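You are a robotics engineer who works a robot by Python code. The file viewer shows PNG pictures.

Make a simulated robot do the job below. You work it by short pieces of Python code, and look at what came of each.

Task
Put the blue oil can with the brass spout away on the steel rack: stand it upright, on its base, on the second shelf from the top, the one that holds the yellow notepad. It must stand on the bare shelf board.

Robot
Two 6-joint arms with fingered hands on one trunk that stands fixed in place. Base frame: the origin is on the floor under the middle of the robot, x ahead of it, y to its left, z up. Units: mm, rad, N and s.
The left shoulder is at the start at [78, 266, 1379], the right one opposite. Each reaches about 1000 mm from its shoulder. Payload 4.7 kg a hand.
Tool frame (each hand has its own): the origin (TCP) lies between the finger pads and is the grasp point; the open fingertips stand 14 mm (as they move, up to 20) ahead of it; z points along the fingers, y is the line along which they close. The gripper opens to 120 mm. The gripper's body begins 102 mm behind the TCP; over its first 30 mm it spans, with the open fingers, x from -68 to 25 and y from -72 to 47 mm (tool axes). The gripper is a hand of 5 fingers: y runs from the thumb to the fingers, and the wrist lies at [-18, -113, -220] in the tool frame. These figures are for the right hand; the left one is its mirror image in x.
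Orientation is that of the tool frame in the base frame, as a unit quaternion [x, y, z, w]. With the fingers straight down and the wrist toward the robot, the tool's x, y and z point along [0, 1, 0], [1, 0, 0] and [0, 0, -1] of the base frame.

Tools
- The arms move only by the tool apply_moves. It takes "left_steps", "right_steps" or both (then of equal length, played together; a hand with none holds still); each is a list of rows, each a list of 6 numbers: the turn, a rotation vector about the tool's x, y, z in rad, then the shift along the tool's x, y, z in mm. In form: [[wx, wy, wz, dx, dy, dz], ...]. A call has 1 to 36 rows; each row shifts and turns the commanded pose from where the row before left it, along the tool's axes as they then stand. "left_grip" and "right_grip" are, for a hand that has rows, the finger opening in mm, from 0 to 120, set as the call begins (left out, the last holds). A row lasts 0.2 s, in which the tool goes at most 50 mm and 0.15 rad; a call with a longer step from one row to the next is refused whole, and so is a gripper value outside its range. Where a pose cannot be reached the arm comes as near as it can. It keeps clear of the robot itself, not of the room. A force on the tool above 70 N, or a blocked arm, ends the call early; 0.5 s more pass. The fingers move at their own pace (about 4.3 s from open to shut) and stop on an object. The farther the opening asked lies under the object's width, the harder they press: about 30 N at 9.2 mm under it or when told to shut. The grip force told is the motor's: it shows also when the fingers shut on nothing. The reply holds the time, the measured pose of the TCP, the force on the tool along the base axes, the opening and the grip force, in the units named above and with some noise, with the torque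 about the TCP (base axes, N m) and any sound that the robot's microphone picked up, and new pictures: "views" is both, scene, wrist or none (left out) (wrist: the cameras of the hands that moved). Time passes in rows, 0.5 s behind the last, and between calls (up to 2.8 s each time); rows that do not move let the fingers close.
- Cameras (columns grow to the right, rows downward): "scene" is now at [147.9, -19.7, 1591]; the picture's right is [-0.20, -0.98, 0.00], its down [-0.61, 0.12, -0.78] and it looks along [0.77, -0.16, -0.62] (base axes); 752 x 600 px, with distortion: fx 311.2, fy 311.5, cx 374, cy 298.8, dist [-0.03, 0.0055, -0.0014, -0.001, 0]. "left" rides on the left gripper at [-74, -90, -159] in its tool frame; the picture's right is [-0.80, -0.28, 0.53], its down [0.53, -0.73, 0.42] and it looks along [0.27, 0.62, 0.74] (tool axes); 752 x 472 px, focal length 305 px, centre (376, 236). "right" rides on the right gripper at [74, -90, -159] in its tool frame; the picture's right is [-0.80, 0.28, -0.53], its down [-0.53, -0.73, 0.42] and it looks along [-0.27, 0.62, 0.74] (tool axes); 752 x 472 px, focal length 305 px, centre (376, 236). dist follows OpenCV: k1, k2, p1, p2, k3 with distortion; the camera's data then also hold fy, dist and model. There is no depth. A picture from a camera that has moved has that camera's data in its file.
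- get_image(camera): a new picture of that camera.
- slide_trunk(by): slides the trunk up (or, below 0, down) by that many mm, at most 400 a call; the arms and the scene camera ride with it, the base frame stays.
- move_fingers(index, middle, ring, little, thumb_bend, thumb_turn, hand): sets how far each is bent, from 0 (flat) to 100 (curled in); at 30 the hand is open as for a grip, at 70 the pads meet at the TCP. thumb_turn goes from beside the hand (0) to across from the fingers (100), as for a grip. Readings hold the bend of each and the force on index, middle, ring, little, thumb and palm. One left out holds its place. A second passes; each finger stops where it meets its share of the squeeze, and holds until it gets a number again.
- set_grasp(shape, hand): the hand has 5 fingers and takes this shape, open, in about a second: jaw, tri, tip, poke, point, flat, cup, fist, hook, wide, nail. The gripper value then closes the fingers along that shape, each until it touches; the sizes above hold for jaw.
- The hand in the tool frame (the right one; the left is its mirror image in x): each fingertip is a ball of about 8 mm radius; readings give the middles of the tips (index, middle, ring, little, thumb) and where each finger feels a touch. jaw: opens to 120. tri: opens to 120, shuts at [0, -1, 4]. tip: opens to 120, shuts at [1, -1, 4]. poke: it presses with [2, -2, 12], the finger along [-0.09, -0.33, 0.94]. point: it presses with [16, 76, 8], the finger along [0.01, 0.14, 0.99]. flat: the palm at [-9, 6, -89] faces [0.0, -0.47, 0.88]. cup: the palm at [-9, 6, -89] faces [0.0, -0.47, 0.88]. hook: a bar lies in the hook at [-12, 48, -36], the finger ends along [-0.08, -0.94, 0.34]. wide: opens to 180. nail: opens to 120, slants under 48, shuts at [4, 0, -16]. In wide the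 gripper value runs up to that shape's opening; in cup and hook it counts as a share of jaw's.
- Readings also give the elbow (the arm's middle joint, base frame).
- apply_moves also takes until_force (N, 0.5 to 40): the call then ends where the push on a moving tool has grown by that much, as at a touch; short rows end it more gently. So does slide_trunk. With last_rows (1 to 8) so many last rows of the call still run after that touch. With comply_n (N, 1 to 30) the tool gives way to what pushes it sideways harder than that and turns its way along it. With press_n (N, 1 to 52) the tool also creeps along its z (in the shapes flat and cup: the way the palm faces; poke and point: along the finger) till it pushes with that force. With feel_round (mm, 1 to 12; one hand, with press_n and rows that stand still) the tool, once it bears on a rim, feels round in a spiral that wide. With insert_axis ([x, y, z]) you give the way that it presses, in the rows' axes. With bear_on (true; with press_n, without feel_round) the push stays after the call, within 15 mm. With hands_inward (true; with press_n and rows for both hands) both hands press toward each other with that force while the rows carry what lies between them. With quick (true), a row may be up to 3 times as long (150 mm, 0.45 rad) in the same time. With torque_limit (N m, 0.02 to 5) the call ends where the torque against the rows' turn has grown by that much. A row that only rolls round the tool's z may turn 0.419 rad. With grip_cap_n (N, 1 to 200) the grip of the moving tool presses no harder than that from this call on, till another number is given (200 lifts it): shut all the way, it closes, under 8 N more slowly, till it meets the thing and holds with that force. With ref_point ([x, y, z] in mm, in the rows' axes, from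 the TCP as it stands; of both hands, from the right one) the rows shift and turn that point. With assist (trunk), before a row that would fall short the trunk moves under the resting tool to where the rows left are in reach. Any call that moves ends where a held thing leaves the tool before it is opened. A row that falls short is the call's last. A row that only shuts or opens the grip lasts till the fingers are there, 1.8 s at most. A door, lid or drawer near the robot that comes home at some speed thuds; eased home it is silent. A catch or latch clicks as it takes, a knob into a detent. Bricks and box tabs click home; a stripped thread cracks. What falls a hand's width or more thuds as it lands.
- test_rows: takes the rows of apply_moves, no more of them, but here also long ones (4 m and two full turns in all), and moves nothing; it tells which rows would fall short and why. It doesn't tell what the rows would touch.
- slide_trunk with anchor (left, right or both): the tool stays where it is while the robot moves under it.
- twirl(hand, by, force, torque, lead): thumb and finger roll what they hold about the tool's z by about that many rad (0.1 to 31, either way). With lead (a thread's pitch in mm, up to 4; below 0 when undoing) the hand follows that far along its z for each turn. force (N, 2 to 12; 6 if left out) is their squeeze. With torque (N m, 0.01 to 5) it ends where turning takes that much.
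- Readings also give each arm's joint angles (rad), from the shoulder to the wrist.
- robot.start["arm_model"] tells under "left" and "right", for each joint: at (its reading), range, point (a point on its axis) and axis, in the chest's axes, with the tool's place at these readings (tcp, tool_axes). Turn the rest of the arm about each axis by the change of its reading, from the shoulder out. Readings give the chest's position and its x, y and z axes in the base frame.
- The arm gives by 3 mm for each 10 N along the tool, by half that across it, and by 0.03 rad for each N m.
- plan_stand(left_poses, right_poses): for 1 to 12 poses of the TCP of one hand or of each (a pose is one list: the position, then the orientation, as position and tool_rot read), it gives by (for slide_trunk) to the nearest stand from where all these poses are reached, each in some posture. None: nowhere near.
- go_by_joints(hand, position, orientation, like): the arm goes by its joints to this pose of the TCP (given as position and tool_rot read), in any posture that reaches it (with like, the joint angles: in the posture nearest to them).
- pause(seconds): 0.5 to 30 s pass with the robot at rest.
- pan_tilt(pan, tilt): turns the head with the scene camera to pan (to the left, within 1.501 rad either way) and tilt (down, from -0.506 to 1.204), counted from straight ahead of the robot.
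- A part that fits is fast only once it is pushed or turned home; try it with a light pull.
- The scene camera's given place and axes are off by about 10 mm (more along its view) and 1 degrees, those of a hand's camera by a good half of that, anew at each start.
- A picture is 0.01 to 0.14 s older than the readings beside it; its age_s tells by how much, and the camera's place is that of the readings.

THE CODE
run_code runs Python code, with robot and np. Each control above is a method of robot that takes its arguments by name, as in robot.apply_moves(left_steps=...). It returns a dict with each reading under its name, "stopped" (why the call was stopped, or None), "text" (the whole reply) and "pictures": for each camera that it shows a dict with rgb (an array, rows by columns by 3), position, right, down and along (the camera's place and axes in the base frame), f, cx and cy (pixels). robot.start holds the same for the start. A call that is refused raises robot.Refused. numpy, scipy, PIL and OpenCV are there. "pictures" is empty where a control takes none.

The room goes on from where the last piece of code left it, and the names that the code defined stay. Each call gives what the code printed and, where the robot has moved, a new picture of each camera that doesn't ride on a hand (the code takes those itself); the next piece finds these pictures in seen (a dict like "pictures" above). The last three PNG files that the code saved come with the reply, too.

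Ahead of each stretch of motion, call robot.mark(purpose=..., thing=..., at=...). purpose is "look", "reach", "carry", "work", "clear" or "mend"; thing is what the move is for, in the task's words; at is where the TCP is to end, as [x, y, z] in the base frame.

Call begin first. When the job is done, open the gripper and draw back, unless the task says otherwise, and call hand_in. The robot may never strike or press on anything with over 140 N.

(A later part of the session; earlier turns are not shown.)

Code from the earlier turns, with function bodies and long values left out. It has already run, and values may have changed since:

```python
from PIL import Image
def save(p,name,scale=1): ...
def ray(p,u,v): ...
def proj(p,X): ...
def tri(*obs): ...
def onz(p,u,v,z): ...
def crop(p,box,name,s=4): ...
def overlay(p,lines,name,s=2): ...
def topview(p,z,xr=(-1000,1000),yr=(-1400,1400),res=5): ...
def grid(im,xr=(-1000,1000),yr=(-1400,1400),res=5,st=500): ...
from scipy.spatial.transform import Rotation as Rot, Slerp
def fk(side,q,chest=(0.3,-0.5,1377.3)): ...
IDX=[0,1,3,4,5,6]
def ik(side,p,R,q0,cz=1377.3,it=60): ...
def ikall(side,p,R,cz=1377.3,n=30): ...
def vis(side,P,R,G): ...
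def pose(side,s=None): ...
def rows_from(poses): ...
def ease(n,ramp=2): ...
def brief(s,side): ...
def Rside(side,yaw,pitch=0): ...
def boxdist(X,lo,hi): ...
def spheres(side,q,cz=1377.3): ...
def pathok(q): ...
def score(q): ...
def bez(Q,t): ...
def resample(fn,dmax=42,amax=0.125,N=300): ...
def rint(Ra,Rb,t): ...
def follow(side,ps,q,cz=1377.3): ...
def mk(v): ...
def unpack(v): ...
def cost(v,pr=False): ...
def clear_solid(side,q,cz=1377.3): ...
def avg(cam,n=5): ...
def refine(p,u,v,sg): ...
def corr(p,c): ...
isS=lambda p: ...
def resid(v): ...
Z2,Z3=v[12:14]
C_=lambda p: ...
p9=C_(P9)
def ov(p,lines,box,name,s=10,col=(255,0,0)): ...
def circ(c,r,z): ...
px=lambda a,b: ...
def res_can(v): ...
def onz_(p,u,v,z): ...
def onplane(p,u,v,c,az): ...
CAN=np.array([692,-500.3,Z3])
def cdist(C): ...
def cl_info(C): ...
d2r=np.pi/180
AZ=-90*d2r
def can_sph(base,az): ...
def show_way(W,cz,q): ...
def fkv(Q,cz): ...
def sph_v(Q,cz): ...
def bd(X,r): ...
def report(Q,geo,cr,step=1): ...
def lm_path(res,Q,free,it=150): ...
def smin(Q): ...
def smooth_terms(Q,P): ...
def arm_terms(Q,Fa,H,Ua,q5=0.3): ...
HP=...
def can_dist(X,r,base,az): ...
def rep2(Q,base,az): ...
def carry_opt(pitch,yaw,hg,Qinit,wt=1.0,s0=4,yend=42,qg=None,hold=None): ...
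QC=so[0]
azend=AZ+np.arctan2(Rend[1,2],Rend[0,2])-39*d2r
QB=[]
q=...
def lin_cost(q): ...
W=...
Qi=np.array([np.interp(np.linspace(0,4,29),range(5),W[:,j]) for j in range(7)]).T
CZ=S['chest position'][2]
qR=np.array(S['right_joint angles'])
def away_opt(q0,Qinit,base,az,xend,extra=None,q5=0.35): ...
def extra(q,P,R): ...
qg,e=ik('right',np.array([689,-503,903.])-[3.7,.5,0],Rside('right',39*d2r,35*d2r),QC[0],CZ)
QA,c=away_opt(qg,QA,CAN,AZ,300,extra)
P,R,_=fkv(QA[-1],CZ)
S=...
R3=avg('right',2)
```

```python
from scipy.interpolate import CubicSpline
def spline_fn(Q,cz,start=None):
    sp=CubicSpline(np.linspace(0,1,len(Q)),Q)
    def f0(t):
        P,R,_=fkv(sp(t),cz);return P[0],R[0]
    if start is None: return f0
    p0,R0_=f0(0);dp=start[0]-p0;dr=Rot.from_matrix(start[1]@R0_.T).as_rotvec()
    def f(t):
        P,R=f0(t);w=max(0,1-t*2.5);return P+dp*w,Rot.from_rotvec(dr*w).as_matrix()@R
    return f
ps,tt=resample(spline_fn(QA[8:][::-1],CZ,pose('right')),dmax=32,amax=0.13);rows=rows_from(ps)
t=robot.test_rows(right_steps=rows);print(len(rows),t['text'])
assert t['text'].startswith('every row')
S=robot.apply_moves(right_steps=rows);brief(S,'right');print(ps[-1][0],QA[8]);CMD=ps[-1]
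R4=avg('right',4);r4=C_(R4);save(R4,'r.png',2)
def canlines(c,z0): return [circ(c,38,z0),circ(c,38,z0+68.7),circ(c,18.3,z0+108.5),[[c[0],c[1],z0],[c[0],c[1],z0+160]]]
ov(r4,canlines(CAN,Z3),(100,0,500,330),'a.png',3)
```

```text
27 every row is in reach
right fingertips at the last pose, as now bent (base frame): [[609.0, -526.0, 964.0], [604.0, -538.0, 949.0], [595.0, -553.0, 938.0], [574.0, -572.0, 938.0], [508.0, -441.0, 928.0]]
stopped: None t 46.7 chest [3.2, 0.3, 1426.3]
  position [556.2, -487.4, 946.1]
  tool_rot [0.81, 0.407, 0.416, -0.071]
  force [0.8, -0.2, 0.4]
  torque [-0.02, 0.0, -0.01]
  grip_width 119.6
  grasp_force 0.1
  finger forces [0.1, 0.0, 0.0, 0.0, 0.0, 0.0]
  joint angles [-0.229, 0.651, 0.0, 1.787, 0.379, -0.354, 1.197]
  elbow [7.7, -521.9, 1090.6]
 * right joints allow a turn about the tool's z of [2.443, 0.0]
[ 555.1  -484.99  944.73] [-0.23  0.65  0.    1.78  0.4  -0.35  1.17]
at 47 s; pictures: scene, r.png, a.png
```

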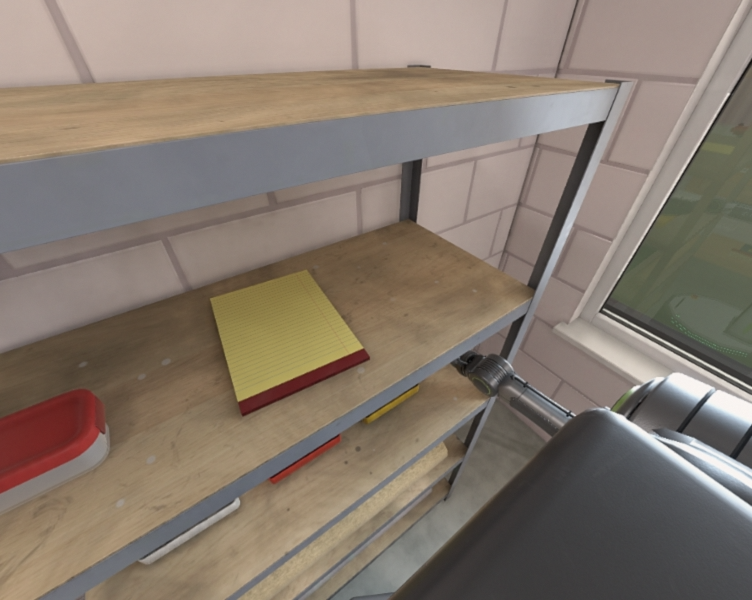

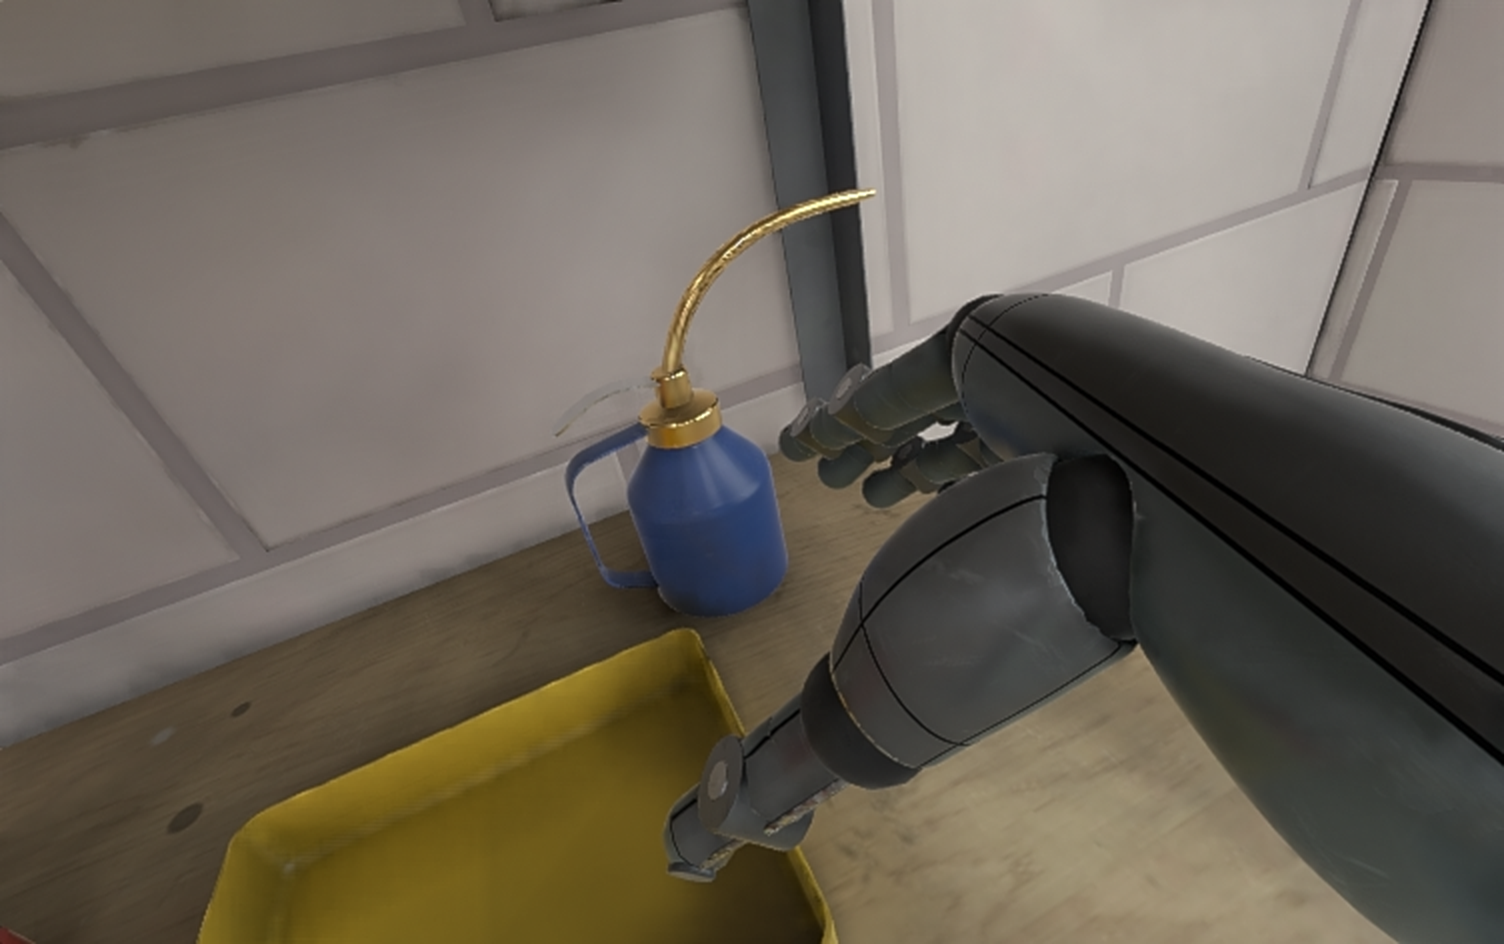

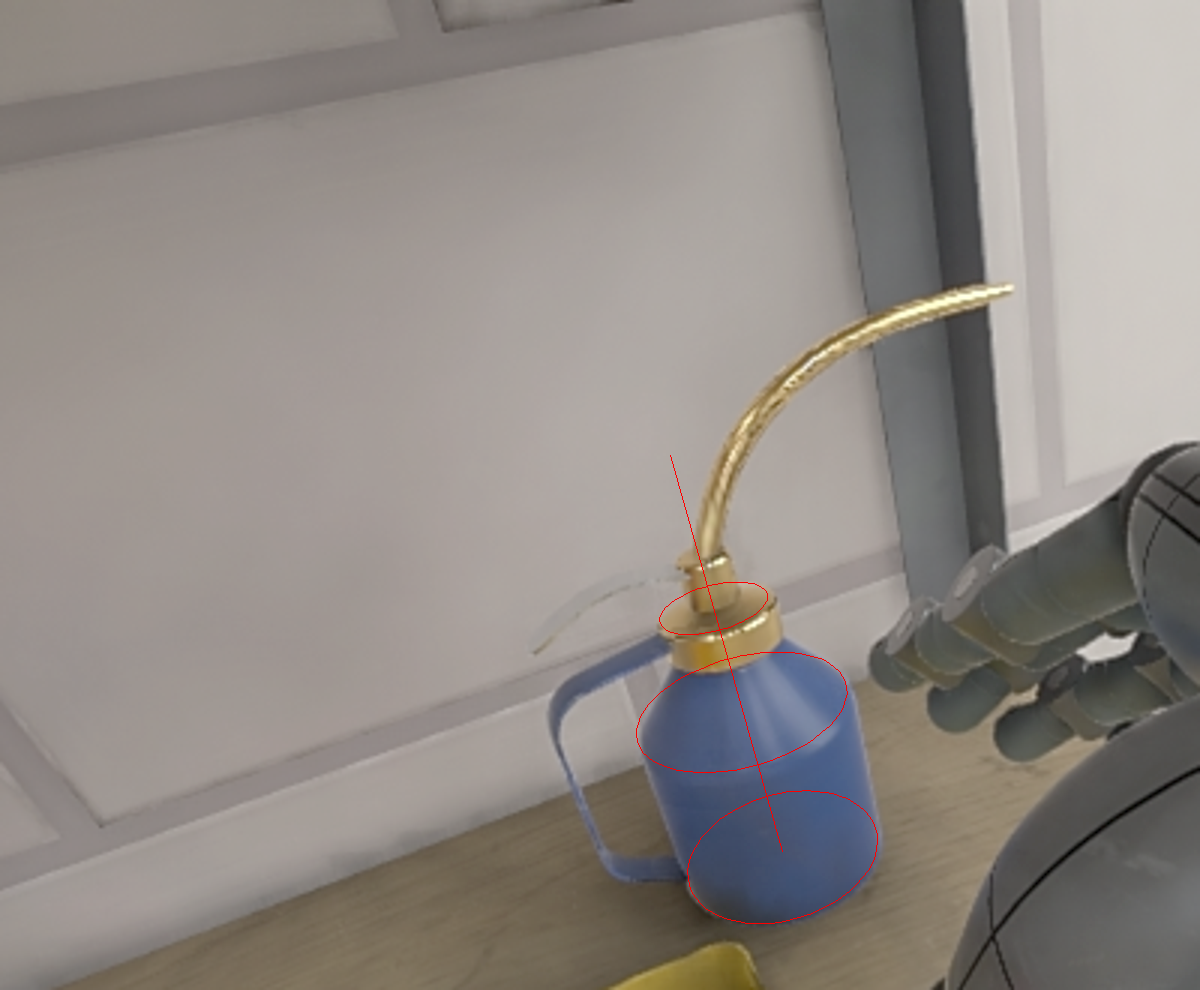

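```python
px4=lambda a,b:(100+a/3-.5,b/3-.5)
tip=tri((r4,*px4(1013,289)),(p9,*px(1165,155)));print('tip',tip)
neck=tri((r4,*px4(709,558)),(p9,*px(596,432)));print('neck',neck)
print('lever end',tri((r4,*px4(535,650)),(p9,*px(310,485))))
print('tray corner',tri((r4,*px4(740,944)),(p9,*px(470,984))))
print('spots',tri((r4,92,408),(p9,428,308)),tri((r4,120,354.5),(p9,423,292)),tri((r4,81,368),(p9,406,292.5)))
d=tip[0]-neck[0];print(np.degrees(np.arctan2(d[1],d[0])))
for az in (-90,-97,-103):
    print(az,[onplane(r4,*px4(*uv),CAN[:2],az*d2r) for uv in [(1013,289),(535,650),(555,715),(612,865),(680,868)]],[onplane(p9,*px(*uv),CAN[:2],az*d2r) for uv in [(1165,155),(310,485),(270,630),(210,840)]])
ov(r4,[circ((692,-500.8),40,Z3),circ((692,-500.8),40,Z3+66),circ((692,-500.8),19.5,Z3+106.5)],(265,165,415,320),'a.png',8)
P,R=pose('right');tips=np.array(S['right_fingertips'])
def ball(p,X,r):
    w=X-p['position'];w/=np.linalg.norm(w);a=np.cross(w,[0,0,1.]);a/=np.linalg.norm(a);b=np.cross(w,a);t=np.linspace(0,6.3,30)
    return X+r*(np.outer(np.cos(t),a)+np.outer(np.sin(t),b))
ov(r4,[ball(r4,P+R@t_,8) for t_ in tips],(300,160,540,460),'b.png',4)
```

```text
tip (array([ 701.8, -628.6, 1026.6]), [np.float64(1.1), np.float64(1.1)])
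neck (array([ 691.9, -503.4,  975. ]), [np.float64(1.5), np.float64(1.5)])
lever end (array([ 697. , -442.4,  963.4]), [np.float64(2.6), np.float64(2.6)])
tray corner (array([ 631.4, -467.8,  875.3]), [np.float64(3.1), np.float64(3.1)])
spots (array([ 680.5, -220.9,  845.8]), [np.float64(0.8), np.float64(0.8)]) (array([ 742.8, -228.1,  846.7]), [np.float64(1.2), np.float64(1.2)]) (array([ 747.4, -188. ,  846.3]), [np.float64(1.4), np.float64(1.4)])
-85.47883056994188
-90 [array([122., 179.]), array([-58., 115.]), array([-60.,  91.]), array([-62.,  25.]), array([-39.,  12.])] [array([118., 183.]), array([-62., 121.]), array([-61.,  86.]), array([-61.,  33.])]
-97 [array([114., 182.]), array([-59., 111.]), array([-61.,  87.]), array([-62.,  20.]), array([-39.,   8.])] [array([104., 188.]), array([-57., 117.]), array([-56.,  82.]), array([-56.,  28.])]
-103 [array([109., 184.]), array([-60., 109.]), array([-62.,  83.]), array([-64.,  15.]), array([-40.,   5.])] [array([ 96., 192.]), array([-54., 115.]), array([-53.,  79.]), array([-53.,  25.])]
at 47 s; pictures: a.png, b.png
```

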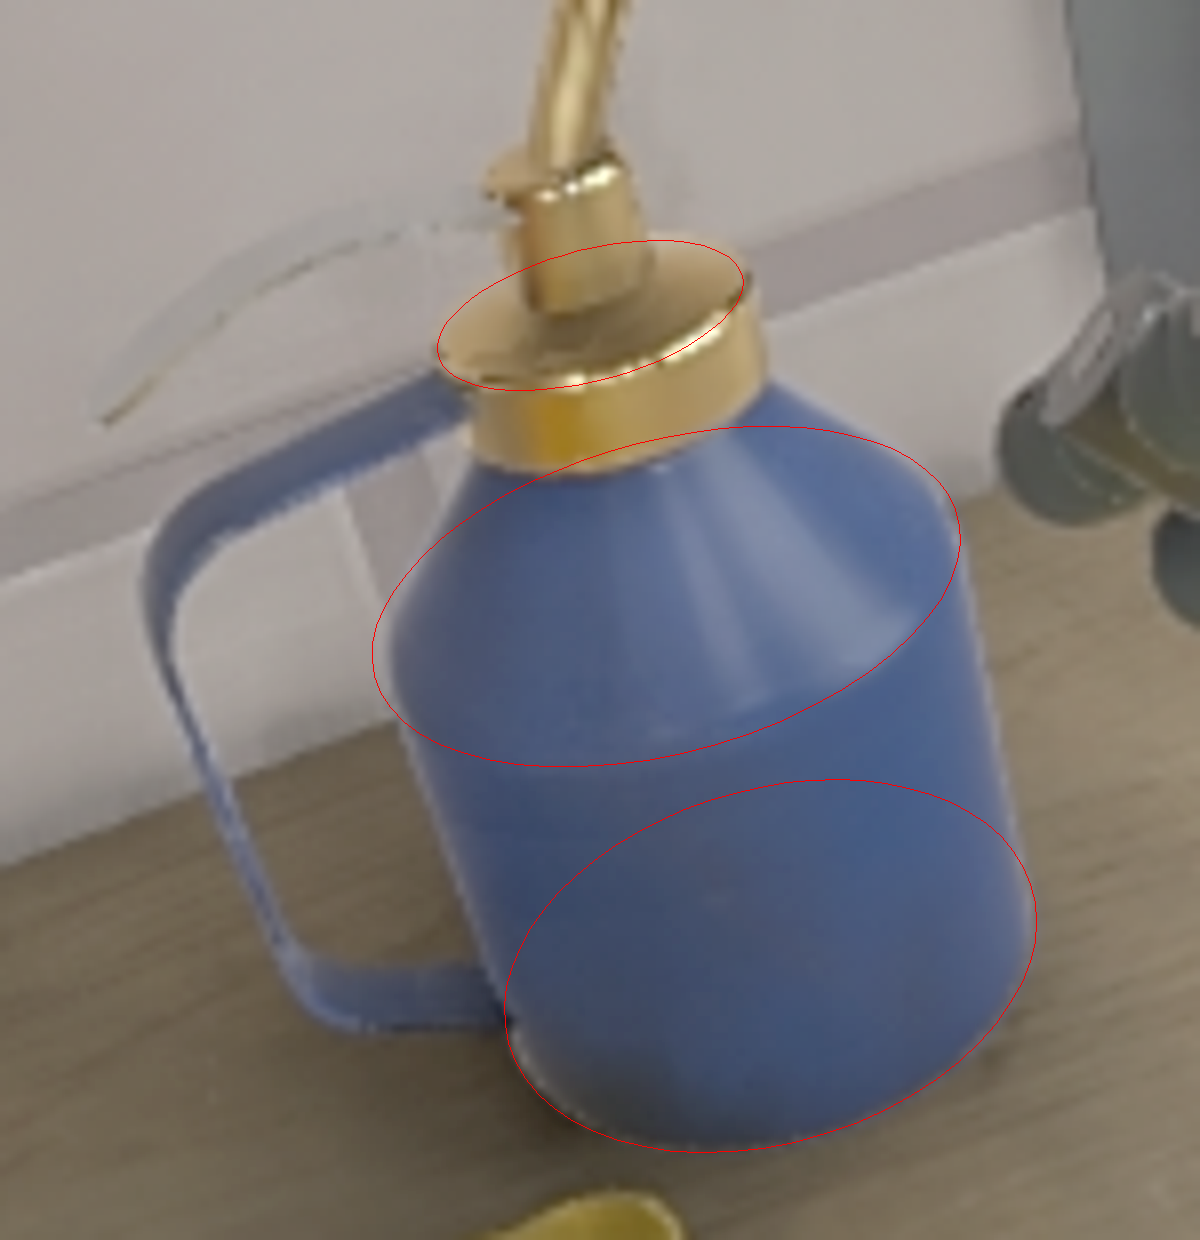

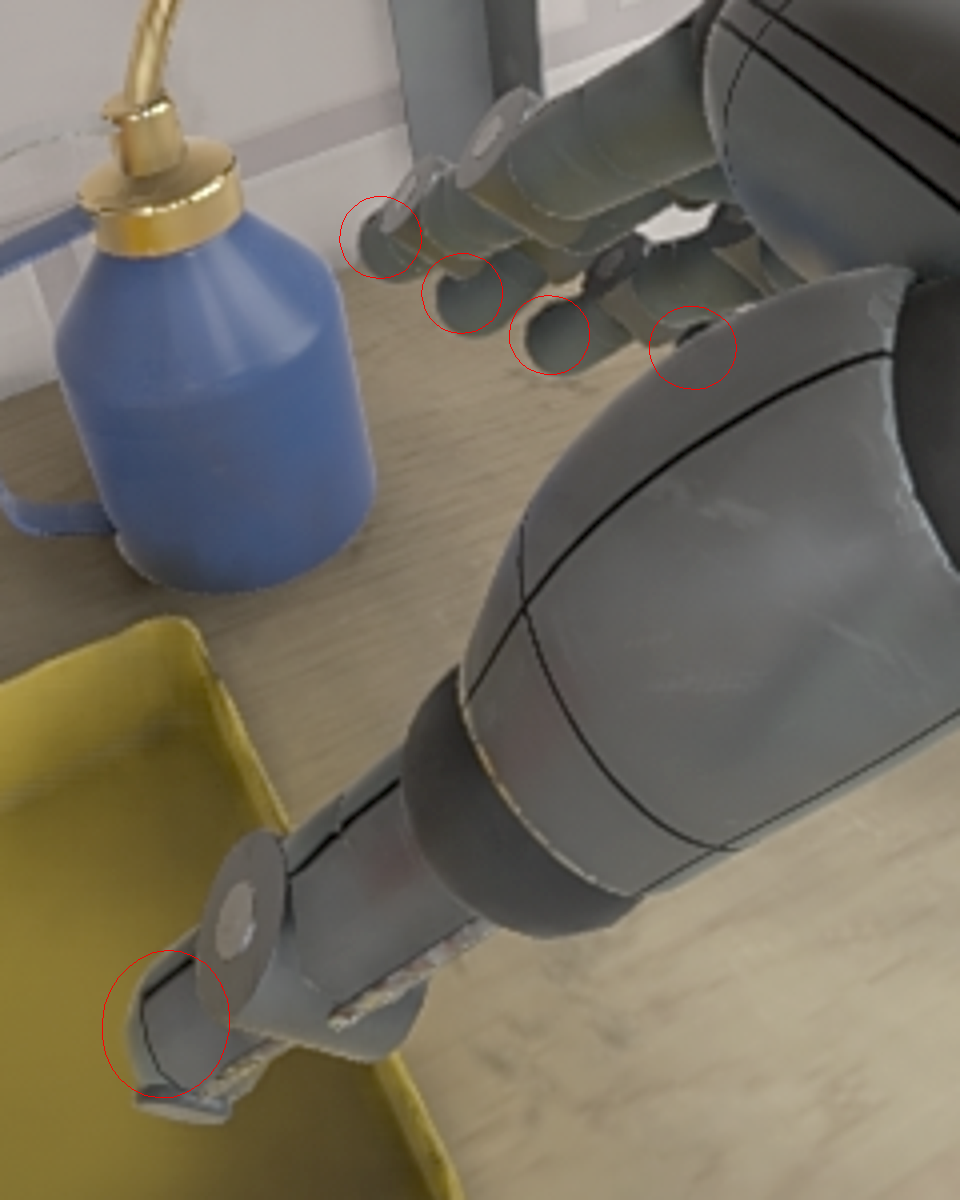

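```python
AZ=-88*d2r
PG=np.array([690,-501.7,902.5]);RG=Rside('right',39*d2r,35*d2r)
qg,e=ik('right',PG-[3.7,.5,0],RG,QA[0],CZ);Qf=QA[:9].copy();Qf[0]=qg
ps,tt=resample(spline_fn(Qf[::-1],CZ,pose('right')),dmax=18,amax=0.08);rows=rows_from(ps)
t=robot.test_rows(right_steps=rows);print(len(rows),t['text'])
assert t['text'].startswith('every row')
S=robot.apply_moves(right_steps=rows);brief(S,'right');print(ps[-1][0],qg)
P,R=pose('right');print(Rot.from_matrix(R@RG.T).as_rotvec()/d2r)
R5=avg('right',3);r5=C_(R5)
ov(r5,canlines(CAN,Z3),(100,60,600,472),'a.png',3)
```

```text
11 every row is in reach
right fingertips at the last pose, as now bent (base frame): [[738.0, -550.0, 906.0], [730.0, -556.0, 890.0], [719.0, -567.0, 876.0], [696.0, -583.0, 874.0], [648.0, -447.0, 901.0]]
stopped: None t 49.4 chest [3.8, 0.3, 1426.3]
  position [690.5, -500.0, 902.2]
  tool_rot [0.836, 0.298, 0.435, -0.151]
  force [0.3, -0.2, -0.6]
  torque [0.02, -0.03, 0.03]
  grip_width 119.6
  grasp_force 0.2
  finger forces [0.0, 0.0, 0.0, 0.0, 0.0, 0.0]
  joint angles [0.105, 0.552, 0.0, 1.358, 0.586, -0.391, 1.127]
  elbow [143.4, -494.2, 1068.1]
 * right joints allow a turn about the tool's z of [2.443, 0.0]
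[ 690.  -501.7  902.5] [ 0.1   0.55  0.    1.35  0.6  -0.39  1.12]
[-0.4  -0.12  0.04]
at 49 s; pictures: scene, a.png
```

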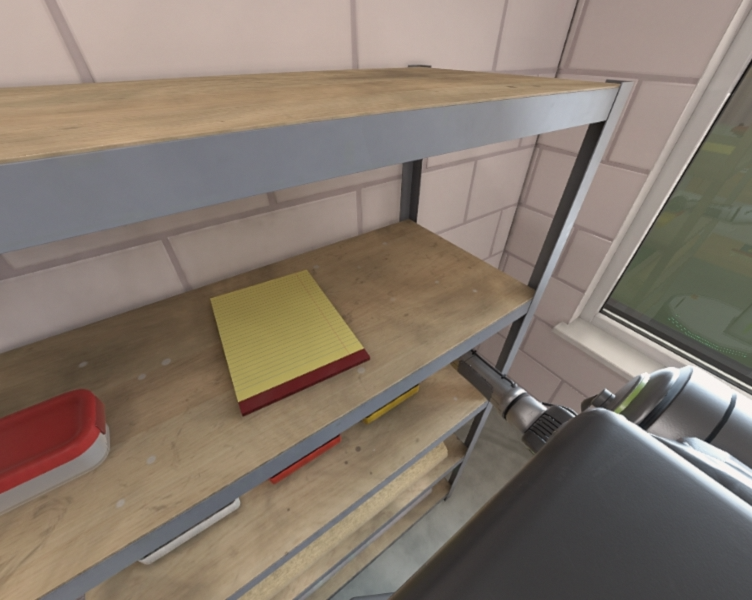

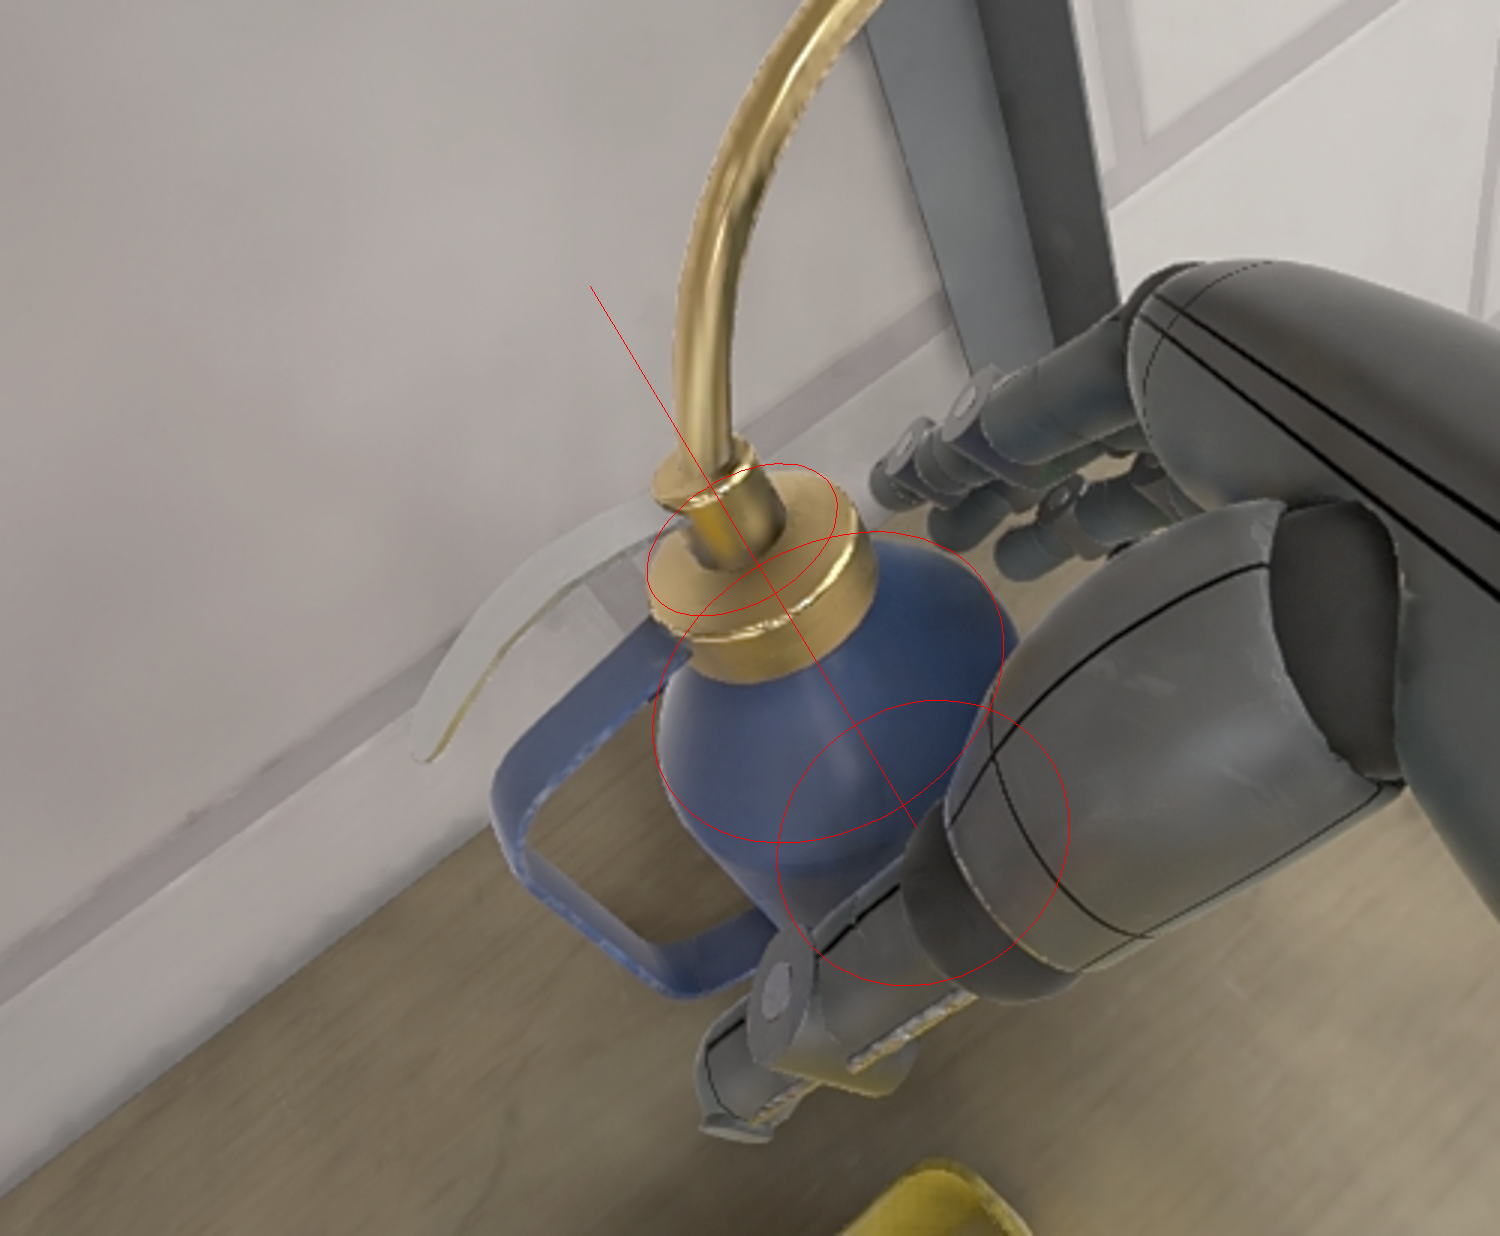

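```python
S=robot.apply_moves(right_steps=[[0]*6]*10,right_grip=66,grip_cap_n=28);print('\n'.join(l for l in S['text'].split('\n') if not l.startswith('left')))
R6=avg('right',3);r6=C_(R6)
ov(r6,canlines(CAN,Z3),(100,60,600,472),'a.png',3)
```

```text
clock: 53.1
right_position: [690.6, -500.1, 902.3]
right_tool_rot: [0.837, 0.298, 0.434, -0.151]
right_force: [-1.0, -0.2, 0.3]
right_mean force: [0.16, -0.18, -0.03]
right_torque: [-0.03, 0.0, 0.03]
right_grip_width: 70.7
right_grasp_force: 13.7
right_shape: jaw
right_bend: [47.0, 47.0, 49.0, 51.0, 46.0, 100.0]
right_finger forces: [5.4, 3.5, 1.1, 0.1, 9.6, 0.0]
right_fingertips: [[7.6, 42.6, 5.3], [-12.8, 43.9, 4.2], [-32.5, 39.7, 0.1], [-49.6, 40.0, -14.1], [-0.1, -45.5, 3.4]]
right_touch: [[6.7, 37.0, 4.4], [-12.5, 36.9, 4.2], [-31.2, 34.4, 3.4], -, [-0.6, -38.0, 2.9]]
right_joint angles: [0.105, 0.552, 0.0, 1.358, 0.585, -0.393, 1.127]
right_elbow: [143.4, -494.2, 1068.1]
right joints allow a turn about the tool's z of: [2.443, 0.0]
trunk travel left (down, up): [-904.0, 36.0]
chest position: [3.8, 0.2, 1426.3]
chest axes: [[1.0, 0.0, -0.0026], [0.0, 1.0, -0.0004], [0.0026, 0.0004, 1.0]]
head pan, tilt: [-0.6, 0.7]
at 53 s; pictures: scene, a.png
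```

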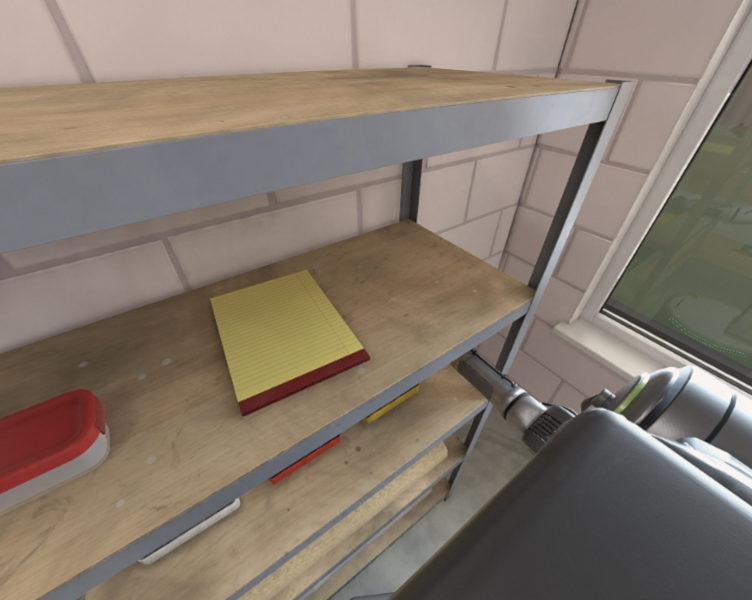

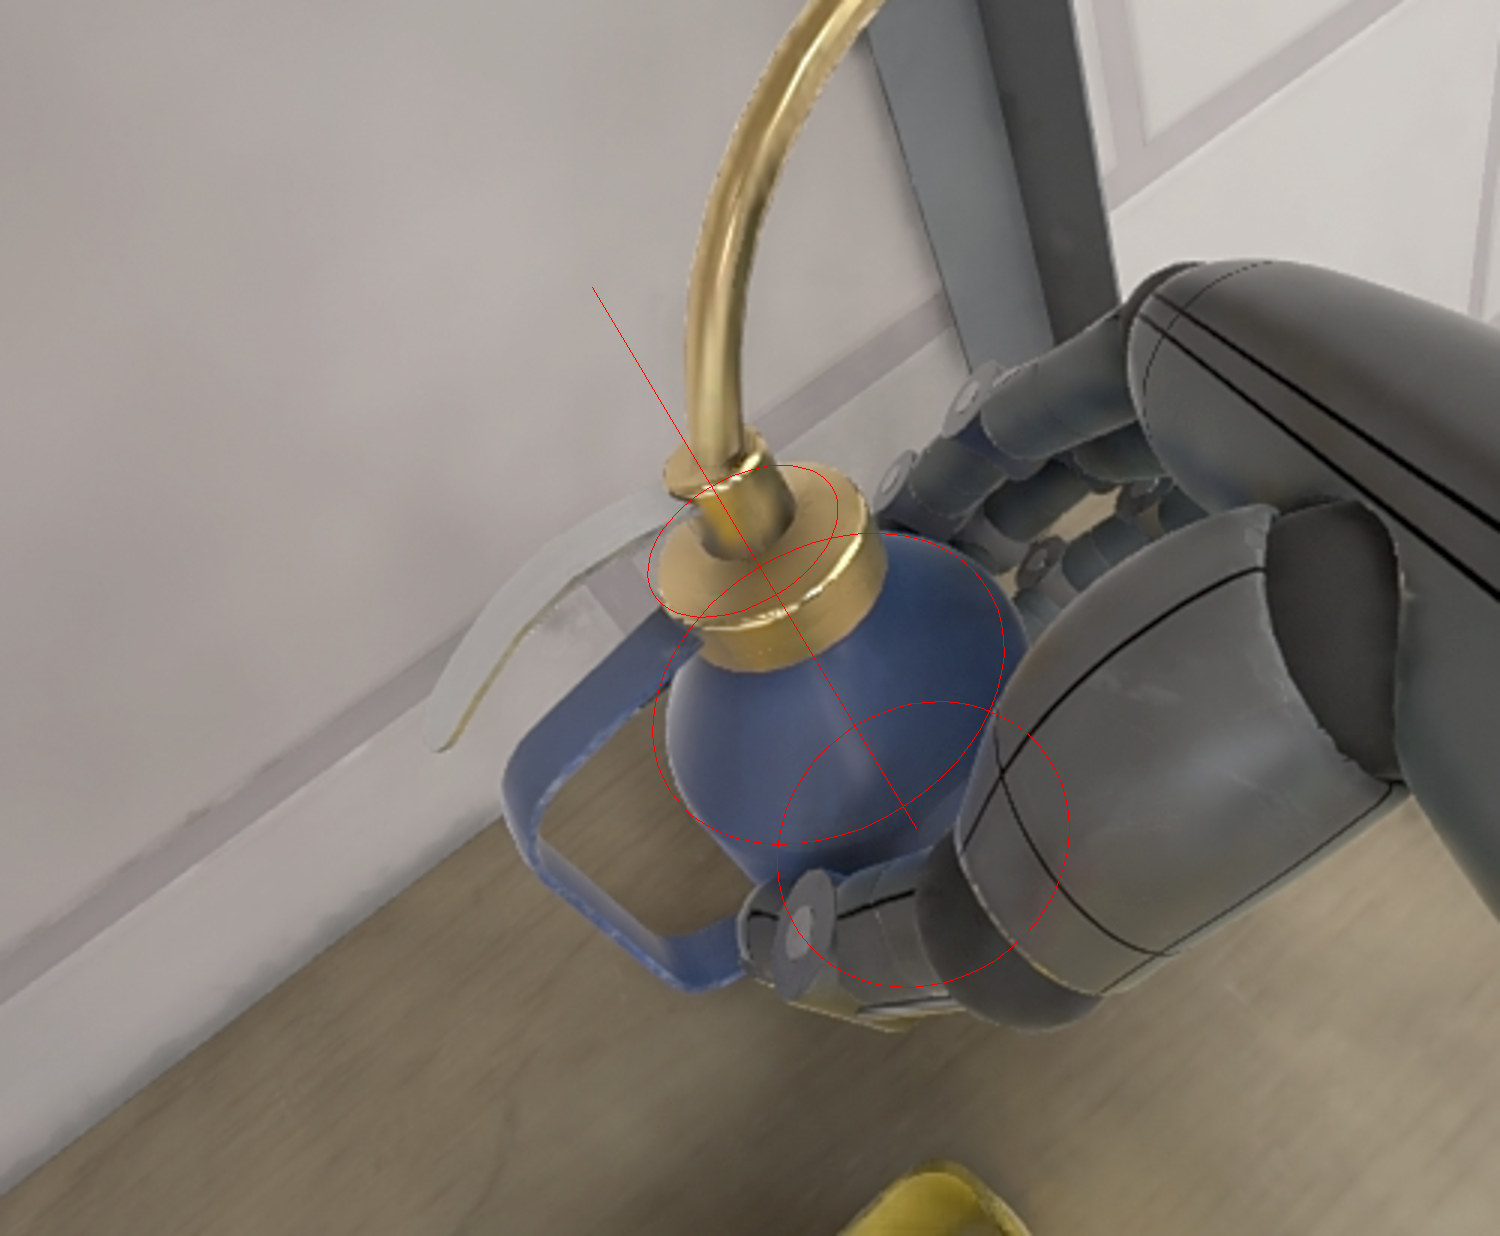

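```python
rt=lambda s:print('\n'.join(l for l in s['text'].split('\n') if not l.startswith('left')))
S=robot.apply_moves(right_steps=[[0]*6]*2,right_grip=60);rt(S)
assert S['stopped'] is None and S['right_finger forces'][4]>12
HOLD=pose('right');R7=avg('right',3)
robot.mark(purpose="carry",thing="blue oil can",at=[580,-410,1274])
S=robot.slide_trunk(by=35);rt(S)
R8=avg('right',3)
Image.fromarray(np.hstack([R7['rgb'][40:440,200:520],R8['rgb'][40:440,200:520]])).resize((1600,1000),Image.BICUBIC).save('a.png')
```

```text
clock: 54.3
right_position: [690.5, -500.1, 902.1]
right_tool_rot: [0.837, 0.298, 0.434, -0.151]
right_force: [0.4, -1.4, 0.5]
right_mean force: [-0.02, 0.46, 0.11]
right_torque: [-0.07, -0.04, -0.02]
right_grip_width: 66.0
right_grasp_force: 18.7
right_shape: jaw
right_bend: [47.0, 47.0, 49.0, 52.0, 49.0, 100.0]
right_finger forces: [10.5, 6.8, 2.2, 0.0, 19.5, 0.1]
right_fingertips: [[7.6, 42.6, 5.3], [-13.1, 43.5, 5.4], [-33.3, 40.9, -0.3], [-49.1, 38.6, -13.6], [0.2, -44.3, 3.7]]
right_touch: [[6.6, 37.3, 3.9], [-13.2, 38.4, 5.5], [-31.2, 33.9, 2.9], -, [-0.6, -37.6, 2.6]]
right_joint angles: [0.105, 0.552, 0.0, 1.358, 0.581, -0.391, 1.129]
right_elbow: [143.4, -494.2, 1068.1]
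right joints allow a turn about the tool's z of: [2.443, 0.0]
trunk travel left (down, up): [-904.0, 36.0]
chest position: [3.9, 0.3, 1426.3]
chest axes: [[1.0, 0.0, -0.0026], [0.0, 1.0, -0.0005], [0.0026, 0.0005, 1.0]]
head pan, tilt: [-0.6, 0.7]
clock: 55.5
right_position: [691.2, -500.4, 936.4]
right_tool_rot: [0.837, 0.297, 0.434, -0.151]
right_force: [-1.1, 0.7, -4.0]
right_torque: [-0.02, -0.05, 0.0]
right_grip_width: 66.8
right_grasp_force: 22.5
right_shape: jaw
right_bend: [47.0, 47.0, 50.0, 52.0, 48.0, 100.0]
right_finger forces: [11.8, 6.5, 2.6, 0.0, 20.9, 0.0]
right_fingertips: [[6.9, 42.4, 4.2], [-12.9, 43.4, 5.4], [-32.5, 40.8, 1.4], [-49.1, 38.6, -13.6], [-0.3, -44.4, 4.6]]
right_touch: [[7.6, 37.7, 4.4], [-13.3, 37.0, 6.2], [-30.7, 33.7, 2.6], -, [-0.3, -37.9, 2.6]]
right_joint angles: [0.105, 0.553, 0.0, 1.36, 0.583, -0.394, 1.131]
right_elbow: [147.1, -489.4, 1105.0]
trunk travel left (down, up): [-939.0, 1.0]
chest position: [5.5, 0.1, 1461.7]
chest axes: [[1.0, 0.0, -0.0034], [0.0, 1.0, -0.0002], [0.0034, 0.0002, 1.0]]
head pan, tilt: [-0.6, 0.7]
at 56 s; pictures: scene, a.png
```

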